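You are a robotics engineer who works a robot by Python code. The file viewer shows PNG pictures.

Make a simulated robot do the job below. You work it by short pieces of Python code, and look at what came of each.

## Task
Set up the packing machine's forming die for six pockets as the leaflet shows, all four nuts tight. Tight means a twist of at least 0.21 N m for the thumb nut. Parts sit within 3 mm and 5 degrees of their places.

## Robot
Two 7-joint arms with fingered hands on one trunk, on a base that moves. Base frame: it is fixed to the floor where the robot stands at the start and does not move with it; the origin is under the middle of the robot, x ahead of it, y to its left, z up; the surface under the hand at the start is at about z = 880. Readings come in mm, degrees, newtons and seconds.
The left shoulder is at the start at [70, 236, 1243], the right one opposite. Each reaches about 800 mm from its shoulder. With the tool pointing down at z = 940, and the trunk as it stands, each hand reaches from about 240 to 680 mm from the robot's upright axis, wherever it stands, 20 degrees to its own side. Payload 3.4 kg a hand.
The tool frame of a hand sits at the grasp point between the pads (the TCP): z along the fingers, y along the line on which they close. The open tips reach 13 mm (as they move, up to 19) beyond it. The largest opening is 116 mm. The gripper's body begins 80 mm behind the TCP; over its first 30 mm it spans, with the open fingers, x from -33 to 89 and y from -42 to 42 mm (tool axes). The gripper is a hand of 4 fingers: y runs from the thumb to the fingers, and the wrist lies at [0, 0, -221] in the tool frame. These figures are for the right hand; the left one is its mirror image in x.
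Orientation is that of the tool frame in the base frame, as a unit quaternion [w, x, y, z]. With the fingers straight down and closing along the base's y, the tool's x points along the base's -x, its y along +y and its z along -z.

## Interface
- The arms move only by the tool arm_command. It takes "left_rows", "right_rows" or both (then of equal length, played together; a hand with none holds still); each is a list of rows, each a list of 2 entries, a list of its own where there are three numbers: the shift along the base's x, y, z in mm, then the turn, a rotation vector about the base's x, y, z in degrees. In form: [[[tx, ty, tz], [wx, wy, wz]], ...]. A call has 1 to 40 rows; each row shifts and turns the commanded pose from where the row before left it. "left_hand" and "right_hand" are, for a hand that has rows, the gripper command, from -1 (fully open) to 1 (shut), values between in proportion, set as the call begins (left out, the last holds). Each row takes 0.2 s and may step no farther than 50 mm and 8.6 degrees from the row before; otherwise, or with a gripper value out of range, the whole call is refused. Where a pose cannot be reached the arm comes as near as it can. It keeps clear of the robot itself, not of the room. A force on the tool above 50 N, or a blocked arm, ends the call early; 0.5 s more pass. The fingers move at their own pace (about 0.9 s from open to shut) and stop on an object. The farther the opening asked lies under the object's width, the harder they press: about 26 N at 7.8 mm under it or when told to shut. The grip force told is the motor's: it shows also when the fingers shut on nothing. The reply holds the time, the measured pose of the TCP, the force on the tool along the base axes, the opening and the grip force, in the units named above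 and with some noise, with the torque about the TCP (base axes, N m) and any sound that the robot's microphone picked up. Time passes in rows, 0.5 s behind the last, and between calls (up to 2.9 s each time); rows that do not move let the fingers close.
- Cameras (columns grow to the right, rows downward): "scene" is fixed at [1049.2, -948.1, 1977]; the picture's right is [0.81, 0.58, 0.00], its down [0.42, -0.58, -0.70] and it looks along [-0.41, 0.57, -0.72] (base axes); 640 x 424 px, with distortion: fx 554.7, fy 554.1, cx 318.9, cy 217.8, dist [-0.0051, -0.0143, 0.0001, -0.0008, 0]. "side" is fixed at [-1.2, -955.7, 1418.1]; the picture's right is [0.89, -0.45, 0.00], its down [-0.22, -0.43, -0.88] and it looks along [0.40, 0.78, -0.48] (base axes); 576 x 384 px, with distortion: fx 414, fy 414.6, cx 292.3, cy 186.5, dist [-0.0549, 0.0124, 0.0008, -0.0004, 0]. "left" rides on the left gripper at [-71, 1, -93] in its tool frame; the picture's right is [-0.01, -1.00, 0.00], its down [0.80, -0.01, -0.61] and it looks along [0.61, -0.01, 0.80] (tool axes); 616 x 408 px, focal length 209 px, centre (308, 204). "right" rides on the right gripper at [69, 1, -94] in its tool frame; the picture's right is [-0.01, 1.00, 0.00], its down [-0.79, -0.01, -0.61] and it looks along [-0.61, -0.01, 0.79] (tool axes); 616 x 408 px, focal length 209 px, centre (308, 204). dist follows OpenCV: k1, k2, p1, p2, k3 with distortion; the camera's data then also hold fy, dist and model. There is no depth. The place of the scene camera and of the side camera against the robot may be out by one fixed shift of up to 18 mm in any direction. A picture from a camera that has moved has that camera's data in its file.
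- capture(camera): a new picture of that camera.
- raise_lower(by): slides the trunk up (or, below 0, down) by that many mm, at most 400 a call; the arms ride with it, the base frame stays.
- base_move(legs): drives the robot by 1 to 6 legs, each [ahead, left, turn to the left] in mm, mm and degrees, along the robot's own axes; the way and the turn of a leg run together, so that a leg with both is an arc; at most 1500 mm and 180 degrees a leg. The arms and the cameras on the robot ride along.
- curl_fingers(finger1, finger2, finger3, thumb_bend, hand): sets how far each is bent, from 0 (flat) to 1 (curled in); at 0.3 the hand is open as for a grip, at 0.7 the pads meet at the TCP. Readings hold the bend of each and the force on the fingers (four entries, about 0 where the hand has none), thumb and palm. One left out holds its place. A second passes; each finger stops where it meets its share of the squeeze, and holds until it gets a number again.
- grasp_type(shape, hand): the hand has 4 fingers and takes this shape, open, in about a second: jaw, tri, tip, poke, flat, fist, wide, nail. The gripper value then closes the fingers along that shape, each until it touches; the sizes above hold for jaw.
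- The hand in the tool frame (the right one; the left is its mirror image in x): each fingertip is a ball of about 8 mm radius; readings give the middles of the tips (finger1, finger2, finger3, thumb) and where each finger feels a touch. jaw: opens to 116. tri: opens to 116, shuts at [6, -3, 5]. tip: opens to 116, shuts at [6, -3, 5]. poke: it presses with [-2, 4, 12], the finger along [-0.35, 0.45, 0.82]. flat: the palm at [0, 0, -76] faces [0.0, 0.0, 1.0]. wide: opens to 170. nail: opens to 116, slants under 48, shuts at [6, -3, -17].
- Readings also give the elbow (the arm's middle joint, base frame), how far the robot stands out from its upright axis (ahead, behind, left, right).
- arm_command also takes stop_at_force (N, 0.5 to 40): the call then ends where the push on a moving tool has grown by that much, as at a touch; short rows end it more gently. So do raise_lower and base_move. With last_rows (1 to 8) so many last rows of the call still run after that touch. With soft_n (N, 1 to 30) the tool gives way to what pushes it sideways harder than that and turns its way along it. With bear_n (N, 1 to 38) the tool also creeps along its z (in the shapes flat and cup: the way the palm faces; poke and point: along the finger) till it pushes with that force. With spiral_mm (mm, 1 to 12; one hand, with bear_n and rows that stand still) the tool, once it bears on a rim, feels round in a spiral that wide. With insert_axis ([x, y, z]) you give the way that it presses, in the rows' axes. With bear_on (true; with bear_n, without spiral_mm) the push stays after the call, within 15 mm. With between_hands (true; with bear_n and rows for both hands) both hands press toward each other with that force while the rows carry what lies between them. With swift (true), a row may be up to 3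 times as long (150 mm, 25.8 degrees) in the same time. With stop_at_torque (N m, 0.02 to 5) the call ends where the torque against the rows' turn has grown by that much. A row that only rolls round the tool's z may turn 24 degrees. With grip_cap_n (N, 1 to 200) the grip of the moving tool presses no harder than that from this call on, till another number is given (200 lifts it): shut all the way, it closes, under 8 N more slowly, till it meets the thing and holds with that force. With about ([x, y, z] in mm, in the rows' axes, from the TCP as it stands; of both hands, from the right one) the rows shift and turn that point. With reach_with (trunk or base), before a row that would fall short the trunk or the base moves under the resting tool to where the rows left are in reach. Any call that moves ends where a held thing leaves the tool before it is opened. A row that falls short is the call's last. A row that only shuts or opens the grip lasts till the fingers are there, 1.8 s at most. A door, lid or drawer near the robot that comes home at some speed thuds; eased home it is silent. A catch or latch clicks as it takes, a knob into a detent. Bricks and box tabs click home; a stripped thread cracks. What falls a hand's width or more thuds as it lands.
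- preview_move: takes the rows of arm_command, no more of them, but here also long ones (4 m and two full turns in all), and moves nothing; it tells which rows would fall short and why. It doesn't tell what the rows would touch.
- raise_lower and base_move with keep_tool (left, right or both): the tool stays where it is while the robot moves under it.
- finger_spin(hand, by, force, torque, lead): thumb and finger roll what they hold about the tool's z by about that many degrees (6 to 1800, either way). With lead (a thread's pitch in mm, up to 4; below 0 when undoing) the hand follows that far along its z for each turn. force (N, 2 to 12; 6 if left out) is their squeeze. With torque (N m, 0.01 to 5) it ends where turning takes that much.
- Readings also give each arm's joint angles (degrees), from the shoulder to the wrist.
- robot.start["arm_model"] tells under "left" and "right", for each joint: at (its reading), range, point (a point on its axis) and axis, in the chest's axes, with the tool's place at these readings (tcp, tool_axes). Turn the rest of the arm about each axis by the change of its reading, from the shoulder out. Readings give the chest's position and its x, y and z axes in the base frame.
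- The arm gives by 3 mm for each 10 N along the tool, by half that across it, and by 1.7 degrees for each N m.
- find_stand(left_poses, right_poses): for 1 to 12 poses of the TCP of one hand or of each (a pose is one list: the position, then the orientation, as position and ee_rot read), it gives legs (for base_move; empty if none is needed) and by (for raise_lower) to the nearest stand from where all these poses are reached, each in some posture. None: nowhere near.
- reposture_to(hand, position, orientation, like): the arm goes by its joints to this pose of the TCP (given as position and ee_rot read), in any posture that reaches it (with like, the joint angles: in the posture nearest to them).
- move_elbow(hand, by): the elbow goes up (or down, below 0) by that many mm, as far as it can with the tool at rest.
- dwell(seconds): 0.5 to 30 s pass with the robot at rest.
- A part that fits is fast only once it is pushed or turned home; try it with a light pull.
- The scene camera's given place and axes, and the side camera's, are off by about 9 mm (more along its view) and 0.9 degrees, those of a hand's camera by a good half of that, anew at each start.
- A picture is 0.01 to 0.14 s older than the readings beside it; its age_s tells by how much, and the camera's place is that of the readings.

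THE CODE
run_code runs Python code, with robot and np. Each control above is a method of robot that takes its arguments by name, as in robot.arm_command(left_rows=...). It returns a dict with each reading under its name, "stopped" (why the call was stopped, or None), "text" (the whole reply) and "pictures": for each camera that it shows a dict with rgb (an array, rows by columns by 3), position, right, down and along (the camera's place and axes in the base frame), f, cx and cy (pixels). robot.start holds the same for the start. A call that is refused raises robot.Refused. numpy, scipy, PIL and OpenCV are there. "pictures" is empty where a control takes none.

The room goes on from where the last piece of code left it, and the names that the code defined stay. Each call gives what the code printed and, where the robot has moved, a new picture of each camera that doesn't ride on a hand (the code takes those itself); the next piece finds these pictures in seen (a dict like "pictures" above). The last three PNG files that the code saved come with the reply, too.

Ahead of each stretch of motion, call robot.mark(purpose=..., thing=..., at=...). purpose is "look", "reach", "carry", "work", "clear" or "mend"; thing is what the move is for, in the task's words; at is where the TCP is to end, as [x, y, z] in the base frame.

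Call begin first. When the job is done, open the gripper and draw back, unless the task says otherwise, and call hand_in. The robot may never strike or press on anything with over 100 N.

Request:
begin()

```text
The code runs in /workdir/runs/start0.
clock: 0.0
left_position: [522.5, 199.4, 1192.4]
left_ee_rot: [-0.001, 0.001, 1.0, 0.0]
left_contact_force: [-0.3, 0.6, -0.3]
left_wrist_torque: [0.04, 0.01, 0.01]
left_width: 115.8
left_gripper_force: 0.1
left_shape: jaw
left_bend: [0.3, 0.3, 0.3, 0.3]
left_finger forces: [0.0, 0.0, 0.0, 0.0, 0.0, 0.0]
left_fingertips: [[-18.9, 65.9, 4.4], [19.4, 65.8, 5.0], [19.2, -65.8, 5.4], [-18.9, -65.4, 5.1]]
left_joint angles: [98.5, 35.9, -71.2, 79.0, -87.5, 114.5, -45.2]
left_elbow: [303.9, 377.3, 1289.2]
right_position: [363.3, -191.0, 1153.7]
right_ee_rot: [-0.001, 0.0, 1.0, 0.0]
right_contact_force: [-0.6, 0.2, 0.5]
right_wrist_torque: [-0.01, -0.01, -0.02]
right_width: 116.0
right_gripper_force: 0.1
right_shape: jaw
right_bend: [0.3, 0.3, 0.3, 0.3]
right_finger forces: [0.1, 0.1, 0.1, 0.1, 0.1, 0.0]
right_fingertips: [[19.0, 66.1, 3.8], [-19.3, 65.8, 5.0], [-18.6, -66.5, 4.7], [18.4, -66.1, 5.5]]
right_joint angles: [-13.7, 141.7, 32.2, 123.9, -42.3, 70.9, 137.2]
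right_elbow: [146.7, -392.6, 1455.0]
trunk travel left (down, up): [-750.0, 190.0]
robot x, y, heading: [3.1, 1.7, -0.1]
stands out: [618.0, 263.0, 448.0, 468.0]
chest position: [3.0, -0.8, 1244.0]
chest axes: [[1.0, 0.0, -0.0026], [0.0, 1.0, 0.0], [0.0026, 0.0, 1.0]]
at 0 s; pictures: scene, side
```

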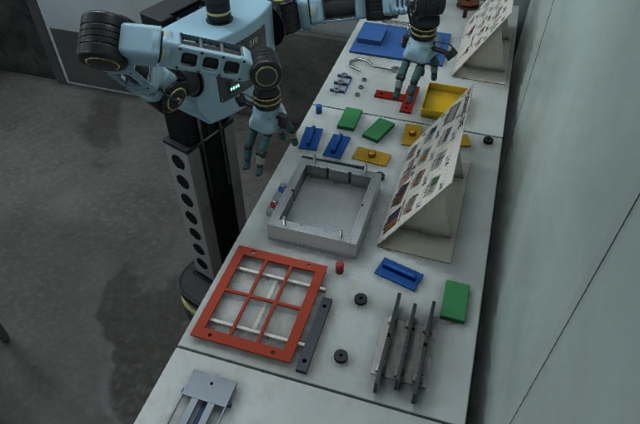

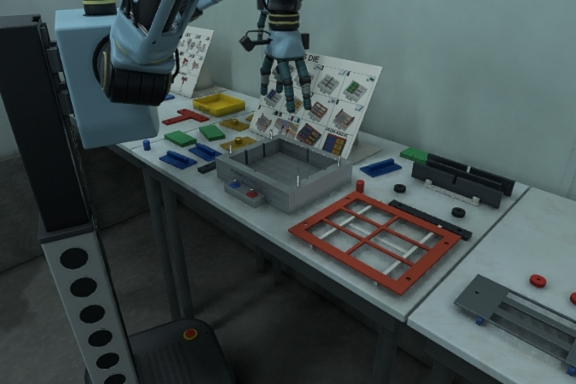

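```python
from PIL import Image
import cv2, json
print(robot.start.keys())
print(robot.start['arm_model'])
def sv(p,name,scale=2,crop=None):
    im=Image.fromarray(p['rgb'] if isinstance(p,dict) else p)
    if crop: im=im.crop(crop)
    im=im.resize((int(im.width*scale),int(im.height*scale)),Image.LANCZOS)
    im.save(name)
P={}
for c in ['left','right','scene','side']:
    r=robot.capture(camera=c)
    P[c]=r['pictures'][c]
    print(c,{k:v for k,v in P[c].items() if k!='rgb'})
sv(P['left'],'l.png');sv(P['right'],'r.png');sv(P['scene'],'sc.png',2.5)
```

```text
dict_keys(['stopped', 'text', 'clock', 'left_position', 'left_ee_rot', 'left_contact_force', 'left_wrist_torque', 'left_width', 'left_gripper_force', 'left_shape', 'left_bend', 'left_finger forces', 'left_fingertips', 'left_joint angles', 'left_elbow', 'right_position', 'right_ee_rot', 'right_contact_force', 'right_wrist_torque', 'right_width', 'right_gripper_force', 'right_shape', 'right_bend', 'right_finger forces', 'right_fingertips', 'right_joint angles', 'right_elbow', 'trunk travel left (down, up)', 'robot x, y, heading', 'stands out', 'chest position', 'chest axes', 'pictures', 'arm_model'])
{'left': {'at': [98.45, 35.86, -71.17, 78.95, -87.54, 114.53, -45.24], 'range': [[-66.0, 170.0], [-23.0, 147.0], [-147.0, 147.0], [2.0, 144.0], [-164.0, 164.0], [-115.0, 115.0], [-172.0, 172.0]], 'point': [[66.8, 169.2, 0.3], [66.8, 236.1, 0.3], [132.5, 284.2, 10.2], [300.3, 374.4, 44.9], [382.6, 332.8, 86.7], [515.6, 200.6, 172.9], [515.8, 200.6, 117.9]], 'axis': [[0.0, -1.0, 0.0], [-0.1495, 0.0, 0.9888], [-0.8013, -0.5858, -0.1212], [0.3285, -0.2616, -0.9076], [-0.6443, 0.6406, -0.4178], [0.7042, 0.71, 0.0029], [-0.0041, 0.0, 1.0]], 'slides': [False, False, False, False, False, False, False], 'tcp': [516.5, 200.6, -48.5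], 'tool_axes': [[-1.0, 0.0, -0.0041], [0.0, 1.0, 0.0], [0.0041, 0.0, -1.0]]}, 'right': {'at': [-13.7, 141.71, 32.24, 123.93, -42.26, 70.91, 137.16], 'range': [[-66.0, 170.0], [-23.0, 147.0], [-147.0, 147.0], [2.0, 144.0], [-164.0, 164.0], [-115.0, 115.0], [-172.0, 172.0]], 'point': [[66.8, -169.2, 0.3], [66.8, -236.1, 0.3], [81.9, -286.9, 62.9], [142.8, -393.5, 212.5], [224.1, -334.2, 201.2], [357.0, -191.1, 134.4], [357.3, -191.1, 79.4]], 'axis': [[0.0, -1.0, 0.0], [-0.9722, 0.0, 0.2343], [0.1839, -0.6196, 0.7631], [-0.3959, 0.6639, 0.6344], [0.6438, 0.6933, -0.3238], [-0.7333, 0.6799, -0.0025], [0.0042, 0.0008, -1.0]], 'slides': [False, False, False, False, False, False, False], 'tcp': [357.9, -191.0, -87.1], 'tool_axes': [[-1.0, -0.0001, -0.0042], [-0.0001, 1.0, 0.0008], [0.0042, 0.0008, -1.0]]}}
left {'position': array([ 594.7,  200.9, 1282.8]), 'right': array([ 9.3e-03, -1.0e+00,  2.0e-04]), 'down': array([-0.7954, -0.0073,  0.6061]), 'along': array([-0.6061, -0.0058, -0.7954]), 'f': 209.1, 'cx': 308.0, 'cy': 204.0, 'age_s': 0.032}
right {'position': array([ 296.1, -191.4, 1250.7]), 'right': array([9.1e-03, 1.0e+00, 6.0e-04]), 'down': array([ 0.795 , -0.0076,  0.6065]), 'along': array([ 0.6065, -0.005 , -0.795 ]), 'f': 209.1, 'cx': 308.0, 'cy': 204.0, 'age_s': 0.033}
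scene {'position': array([1049.2, -948.1, 1977. ]), 'right': array([0.8127, 0.5827, 0.    ]), 'down': array([ 0.4178, -0.5827, -0.6971]), 'along': array([-0.4062,  0.5665, -0.717 ]), 'f': 554.7, 'cx': 318.9, 'cy': 217.8, 'fy': 554.1, 'dist': array([-0.0051, -0.0143,  0.0001, -0.0008,  0.    ]), 'model': 'radial', 'age_s': 0.033}
side {'position': array([-1.2000e+00, -9.5570e+02,  1.4181e+03]), 'right': array([ 0.8925, -0.4511,  0.    ]), 'down': array([-0.2165, -0.4283, -0.8773]), 'along': array([ 0.3958,  0.7829, -0.48  ]), 'f': 414.0, 'cx': 292.3, 'cy': 186.5, 'fy': 414.6, 'dist': array([-0.0549,  0.0124,  0.0008, -0.0004,  0.    ]), 'model': 'radial', 'age_s': 0.037}
at 0 s; pictures: l.png, r.png, sc.png
```

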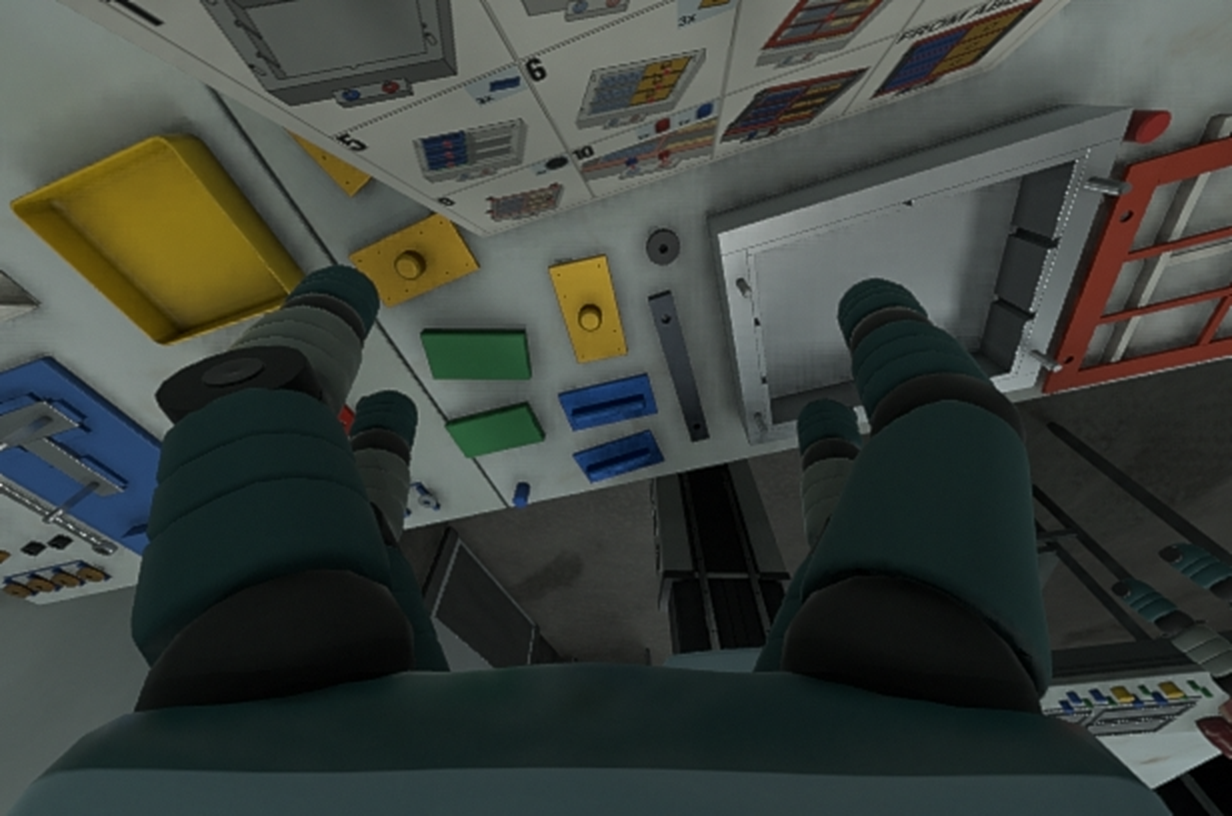

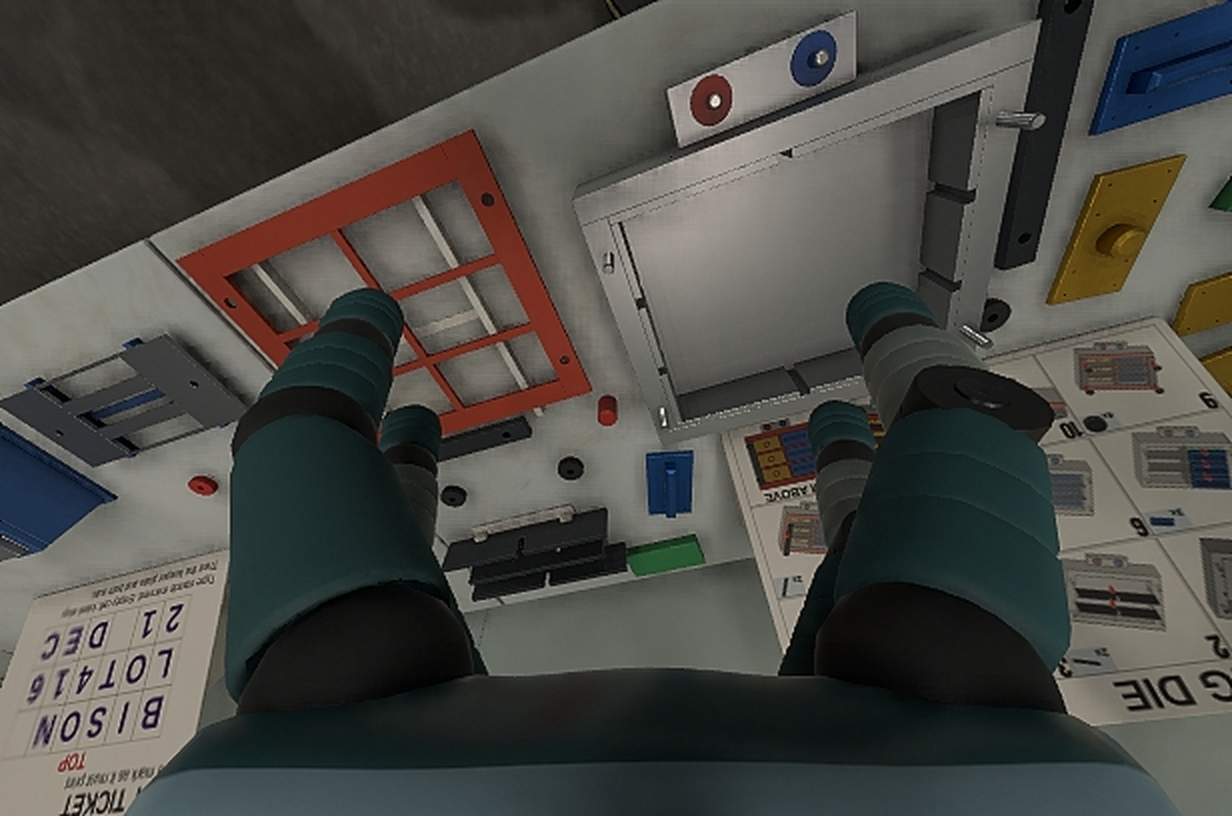

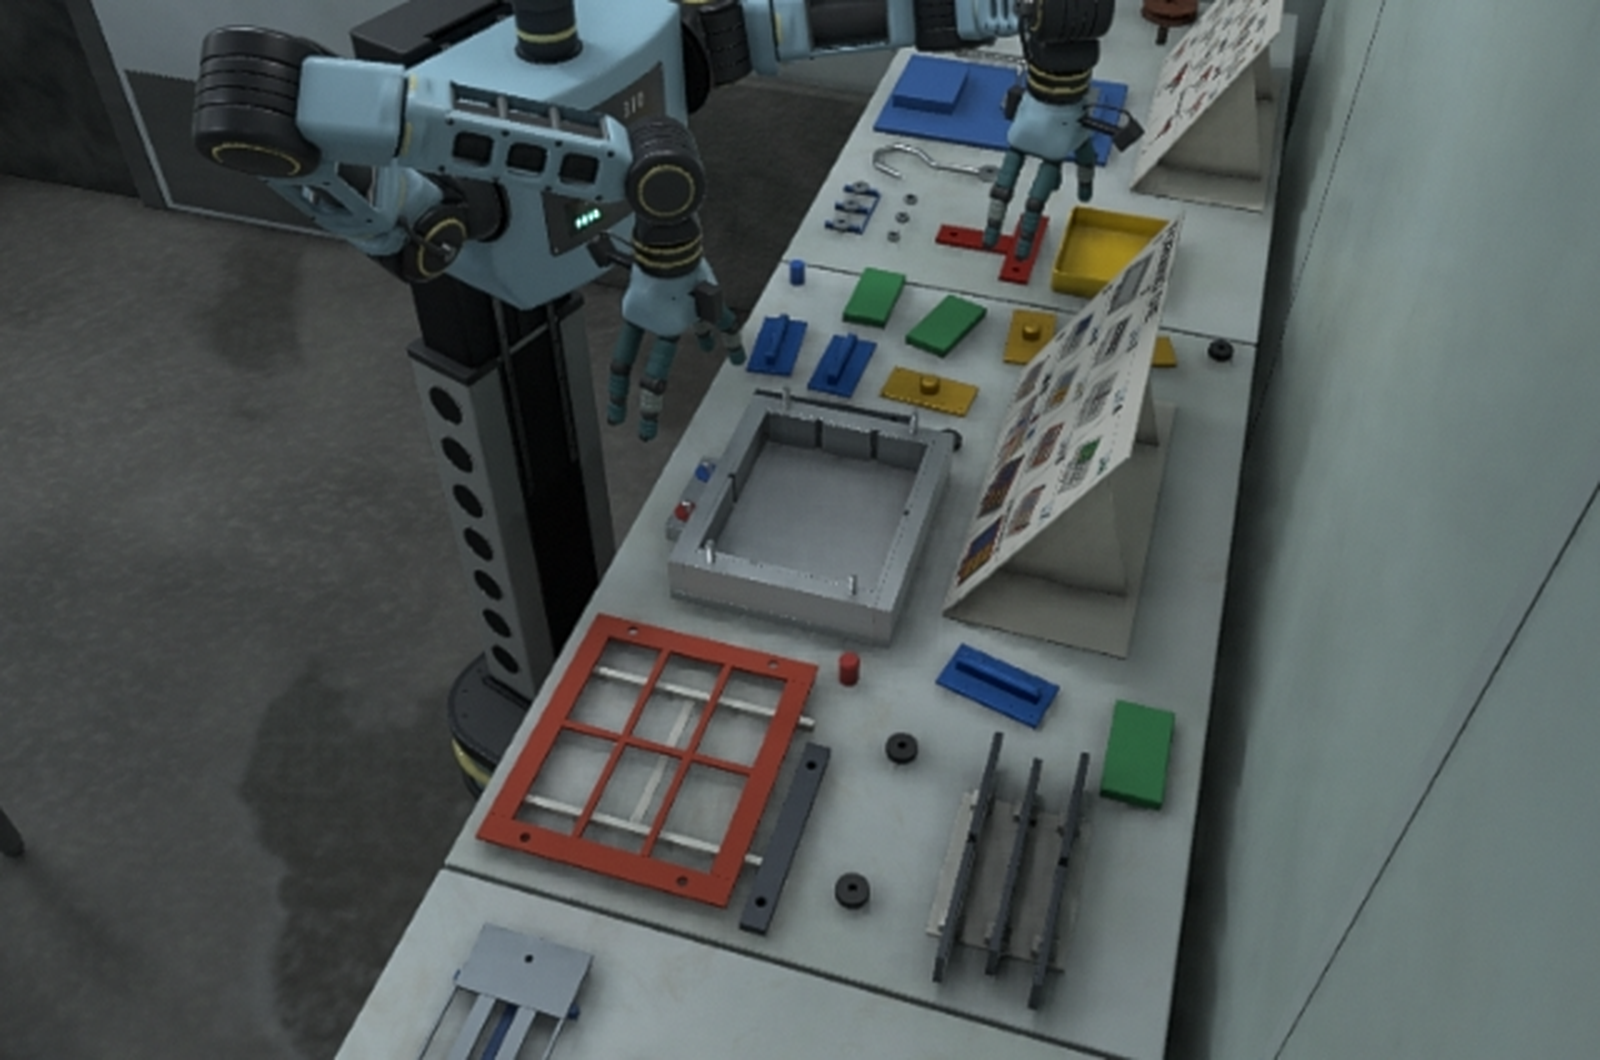

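```python
sv(P['side'],'a.png',7,(235,35,395,175))
sv(P['side'],'b.png',3)
sv(np.rot90(P['right']['rgb'],2).copy(),'c.png',5,(0,30,270,260))
```

```text
at 0 s; pictures: a.png, b.png, c.png
```

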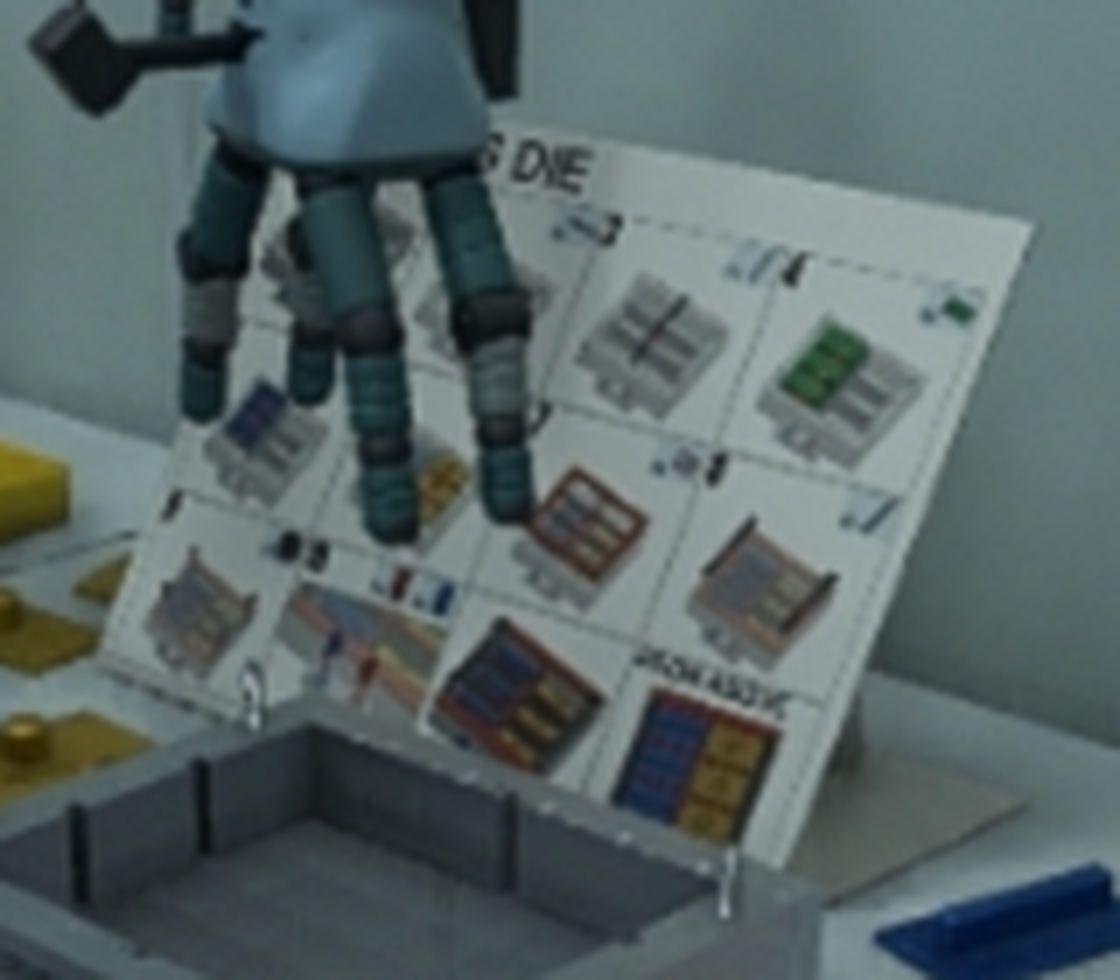

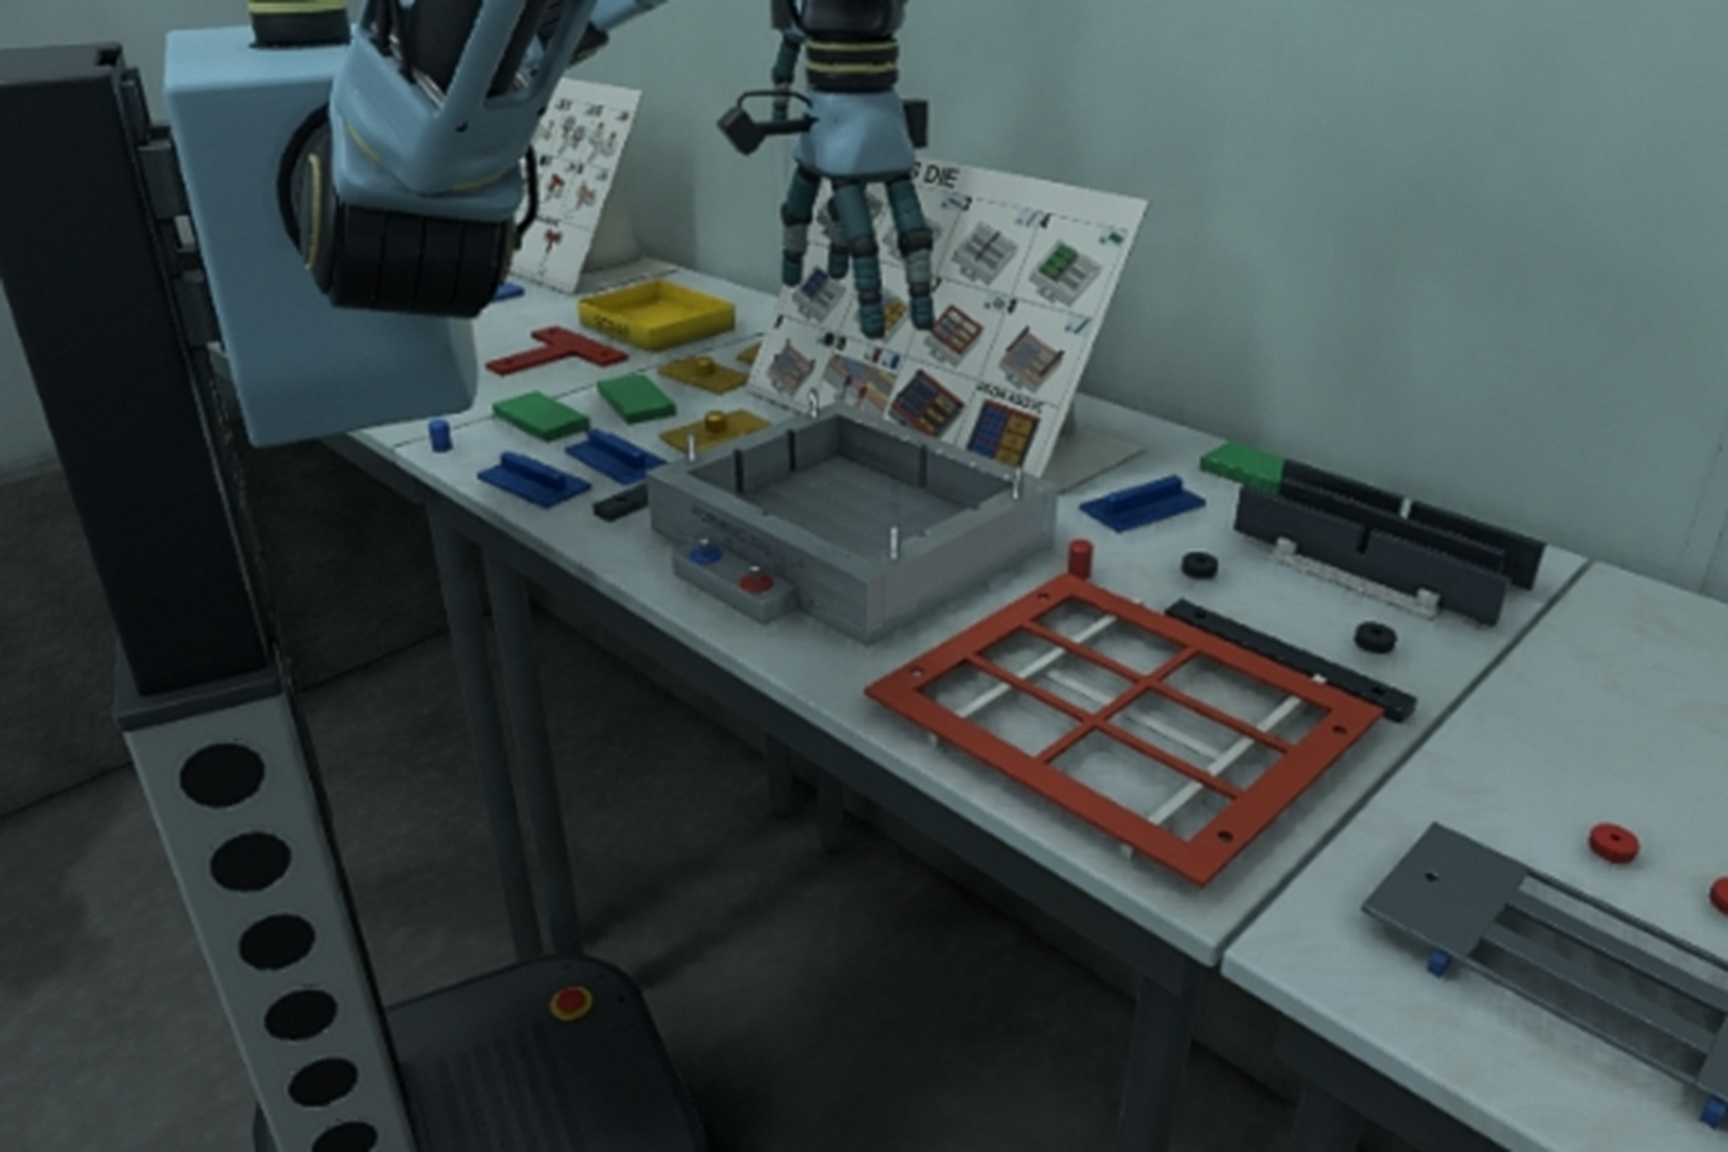

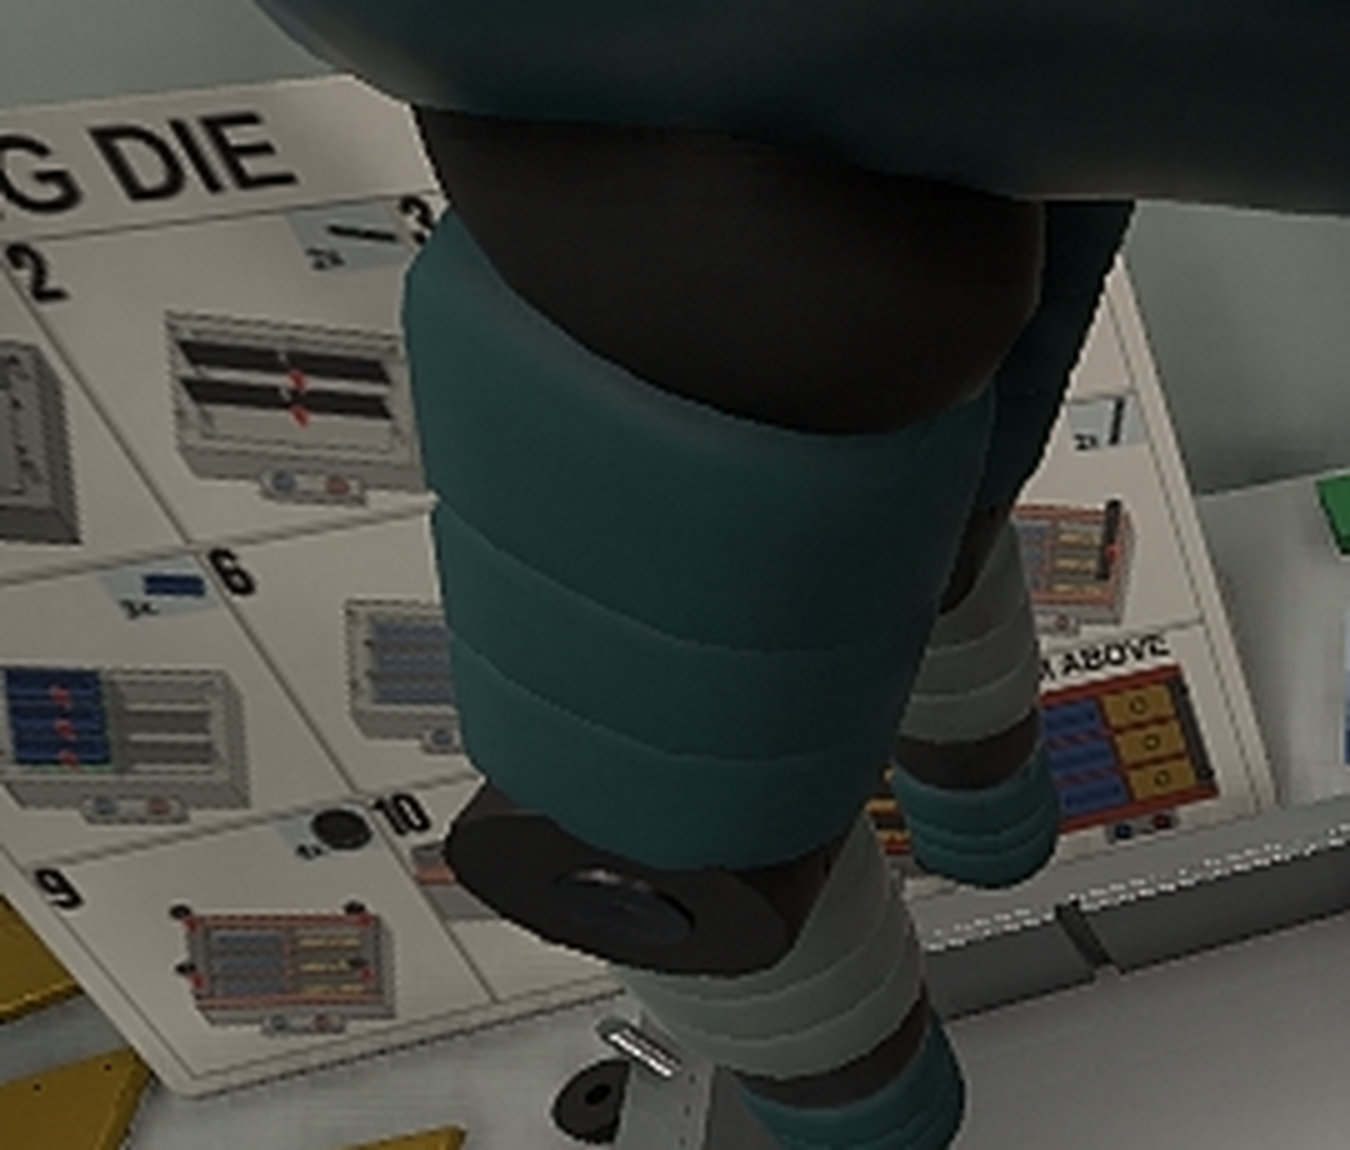

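```python
from scipy.spatial.transform import Rotation as Rot
from scipy.optimize import least_squares
from PIL import ImageDraw
def camR(p): 
    M=np.array([p['right'],p['down'],p['along']],float)
    U,S,Vt=np.linalg.svd(M); return U@Vt
def proj(p,X):
    X=np.asarray(X,float); c=(X-p['position'])@camR(p).T
    x=c[...,0]/c[...,2]; y=c[...,1]/c[...,2]
    if 'dist' in p:
        k1,k2,p1,p2,k3=p['dist']; r2=x*x+y*y; g=1+k1*r2+k2*r2**2+k3*r2**3
        x,y=x*g+2*p1*x*y+p2*(r2+2*x*x), y*g+p1*(r2+2*y*y)+2*p2*x*y
    return np.stack([p['f']*x+p['cx'],p.get('fy',p['f'])*y+p['cy']],-1)
def ray(p,uv):
    u,v=uv
    x=(u-p['cx'])/p['f']; y=(v-p['cy'])/p.get('fy',p['f'])
    if 'dist' in p:
        K=np.array([[p['f'],0,p['cx']],[0,p['fy'],p['cy']],[0,0,1]])
        x,y=cv2.undistortPoints(np.array([[[u,v]]],float),K,np.array(p['dist']))[0,0]
    d=np.array([x,y,1])@camR(p); return d/np.linalg.norm(d)
def hit(p,uv,z):
    d=ray(p,uv); return p['position']+d*(z-p['position'][2])/d[2]
def tri(obs):
    A=np.zeros((3,3));b=np.zeros(3)
    for p,uv in obs:
        d=ray(p,uv);M=np.eye(3)-np.outer(d,d);A+=M;b+=M@p['position']
    X=np.linalg.solve(A,b)
    return X,[np.round(proj(p,X)-uv,1) for p,uv in obs]
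def ortho(p,z,x0,x1,y0,y1,s=1.5,grid=50,gain=1.3):
    # up = +x, left = +y
    H=int((x1-x0)*s);W=int((y1-y0)*s)
    xs=x1-(np.arange(H))/s; ys=y1-(np.arange(W))/s
    X=np.stack(np.broadcast_arrays(xs[:,None],ys[None,:],z),-1).astype(float)
    uv=proj(p,X).astype(np.float32)
    out=cv2.remap(p['rgb'],uv[...,0]-0.5,uv[...,1]-0.5,cv2.INTER_CUBIC)
    out[((X-p['position'])@camR(p)[2])<=0]=0
    im=Image.fromarray(np.clip(out*gain,0,255).astype(np.uint8));d=ImageDraw.Draw(im,'RGBA')
    if grid:
        for x in np.arange(np.ceil(x0/grid)*grid,x1,grid):
            d.line([(0,(x1-x)*s),(W,(x1-x)*s)],fill=(255,255,0,60));d.text((2,(x1-x)*s),str(int(x)),fill=(255,255,0,255))
        for y in np.arange(np.ceil(y0/grid)*grid,y1,grid):
            d.line([((y1-y)*s,0),((y1-y)*s,H)],fill=(255,255,0,60));d.text(((y1-y)*s+2,2),str(int(y)),fill=(255,255,0,255))
    return im
ortho(P['scene'],880,150,950,-650,600,1.3).save('a.png')
ortho(P['right'],880,150,950,-650,600,1.3).save('b.png')
ortho(P['left'],880,150,950,-650,600,1.3).save('c.png')
```

```text
at 0 s; pictures: a.png, b.png, c.png
```

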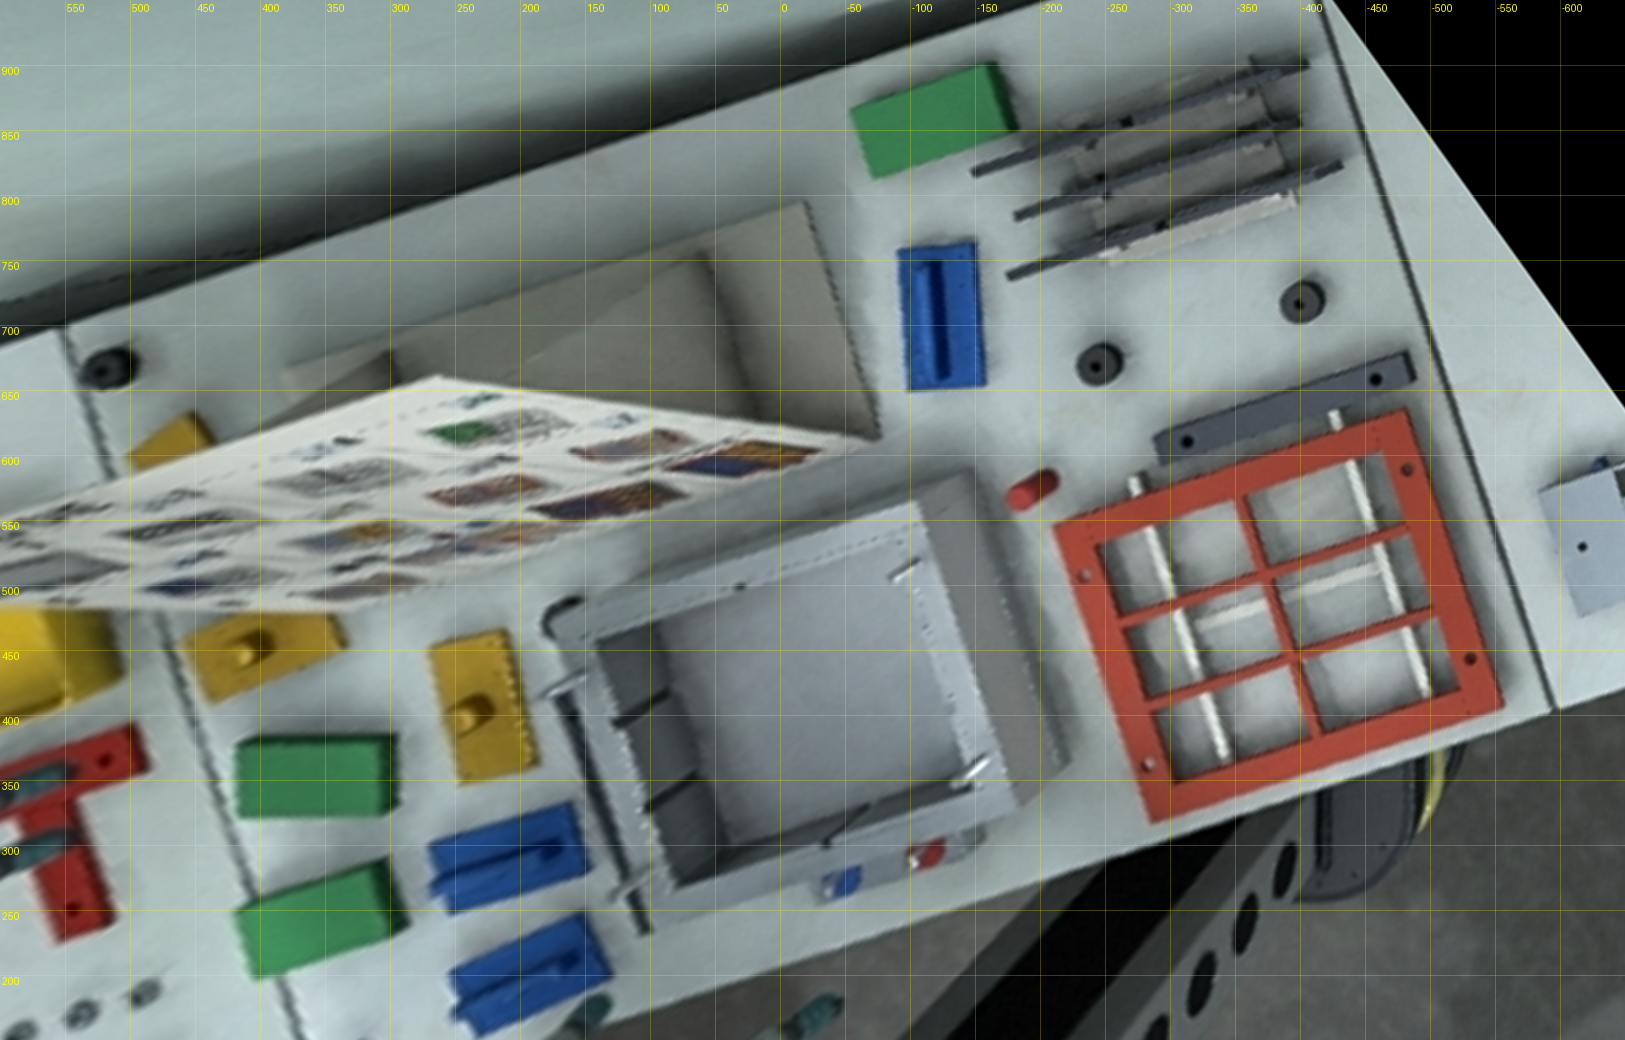

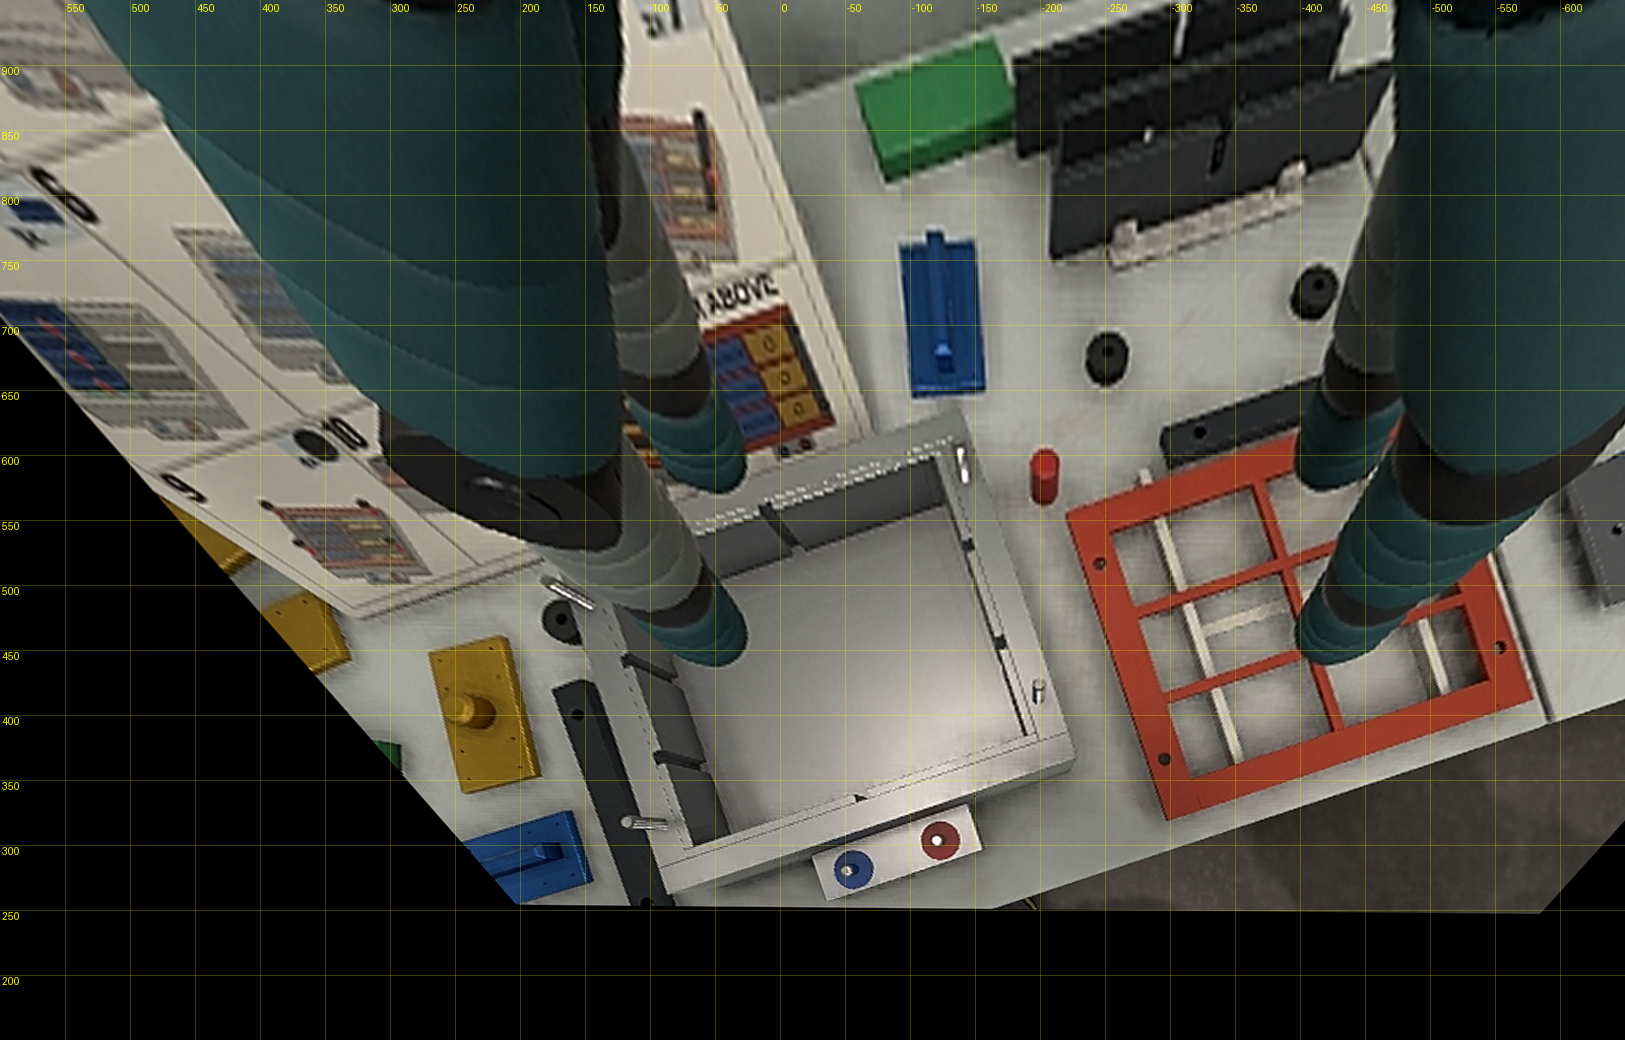

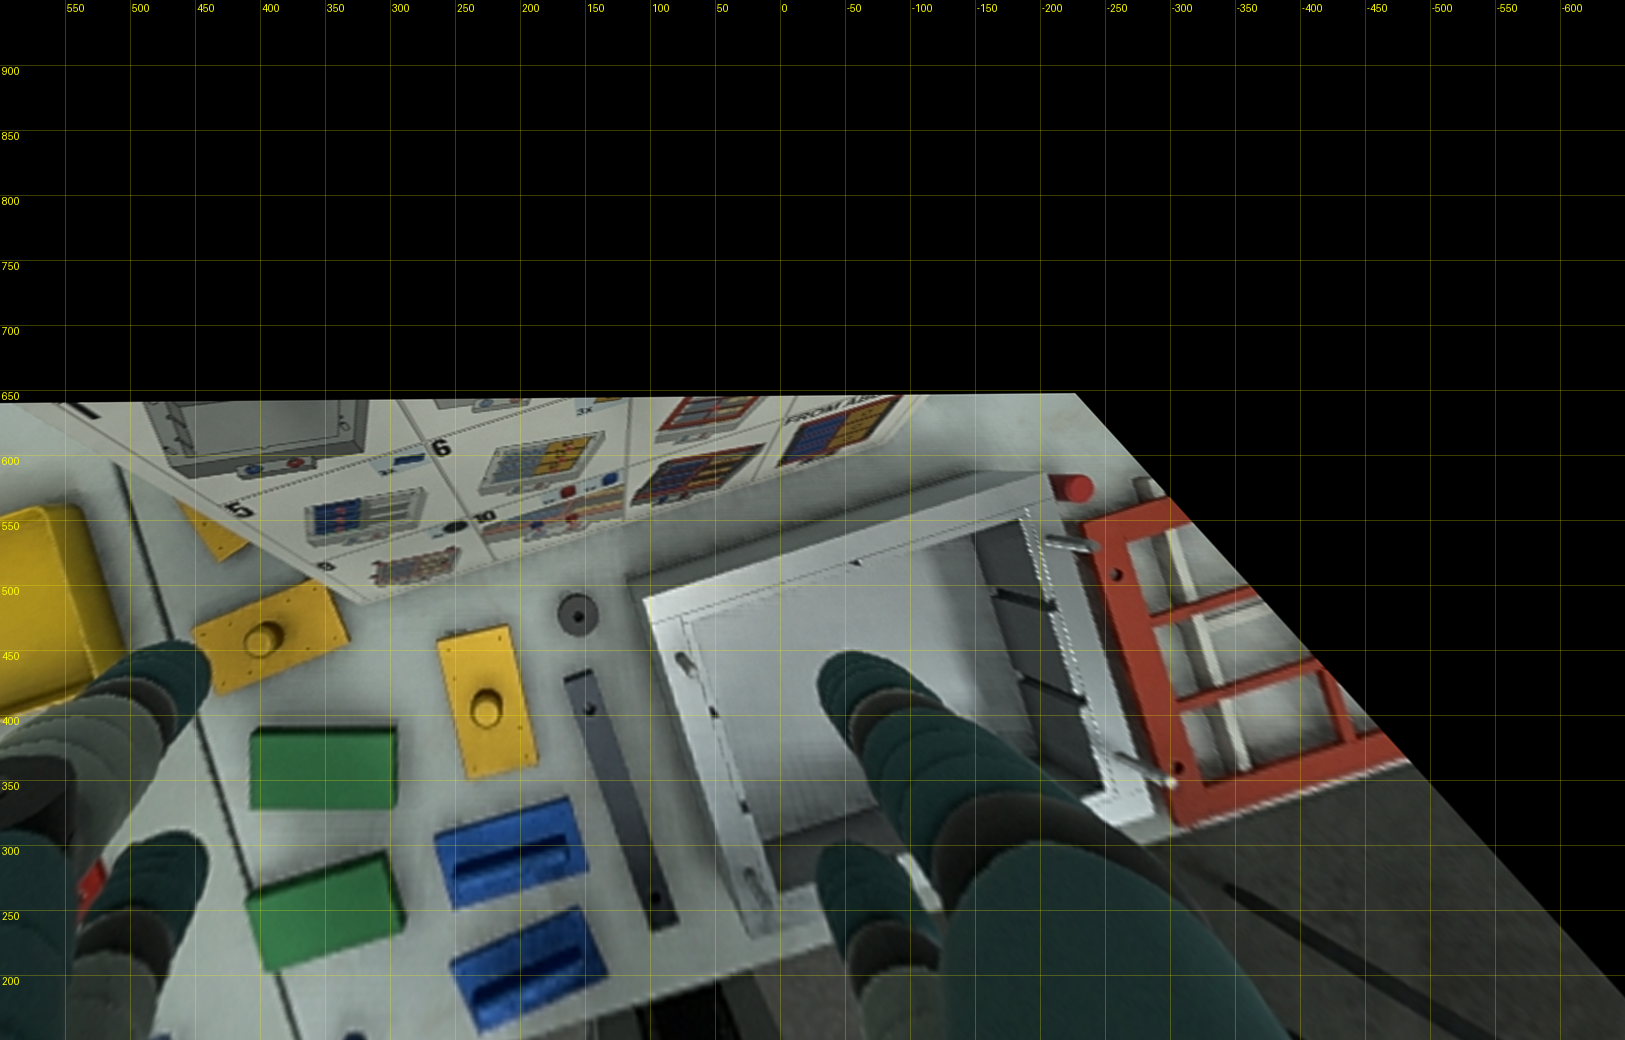

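```python
def cap(c,n=6):
    ps=[robot.capture(camera=c)['pictures'][c] for i in range(n)]
    p=dict(ps[-1]); p['rgb']=np.mean([q['rgb'].astype(float) for q in ps],0).round().astype(np.uint8)
    for k in ['position','right','down','along']: p[k]=np.mean([q[k] for q in ps],0)
    p['cam']=c
    return p
for c in ['left','right','scene','side']: P[c]=cap(c)
print(robot.capture(camera='left')['text'][:600])
def zoom(p,box,s=None,name='a.png',pts=None,gain=1.3,step=10,lines=None,gamma=1.0):
    u0,v0,u1,v1=box
    if s is None: s=min(1500/(u1-u0),1100/(v1-v0))
    a=p['rgb'].astype(float)/255
    a=np.clip(a**gamma*gain*255,0,255).astype(np.uint8)
    im=Image.fromarray(a).crop(box).resize((int((u1-u0)*s),int((v1-v0)*s)),Image.BICUBIC)
    d=ImageDraw.Draw(im,'RGBA')
    if step:
      for u in range(int(np.ceil(u0/step)*step),u1,step):
        d.line([((u-u0)*s,0),((u-u0)*s,8)],fill=(255,255,0,255));d.text(((u-u0)*s+2,8),str(u),fill=(255,255,0,255))
        for v in range(int(np.ceil(v0/step)*step),v1,step):
            d.ellipse([(u-u0)*s-1,(v-v0)*s-1,(u-u0)*s+1,(v-v0)*s+1],fill=(255,255,0,160))
      for v in range(int(np.ceil(v0/step)*step),v1,step):
        d.line([(0,(v-v0)*s),(8,(v-v0)*s)],fill=(255,255,0,255));d.text((10,(v-v0)*s-4),str(v),fill=(255,255,0,255))
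    if pts is not None:
        for q in pts:
            x,y=(q[0]-u0)*s,(q[1]-v0)*s
            d.line([(x-5,y),(x+5,y)],fill=(255,0,255,255));d.line([(x,y-5),(x,y+5)],fill=(255,0,255,255))
    if lines is not None:
        for L in lines:
            d.line([((q[0]-u0)*s,(q[1]-v0)*s) for q in L],fill=(0,255,255,200))
    if name: im.save(name)
    return im
zoom(P['scene'],(250,90,450,280),6,'a.png');zoom(P['scene'],(180,240,480,410),5,'b.png');zoom(P['side'],(130,110,380,230),6,'c.png')
```

```text
taken
at 0 s; pictures: a.png, b.png, c.png
```

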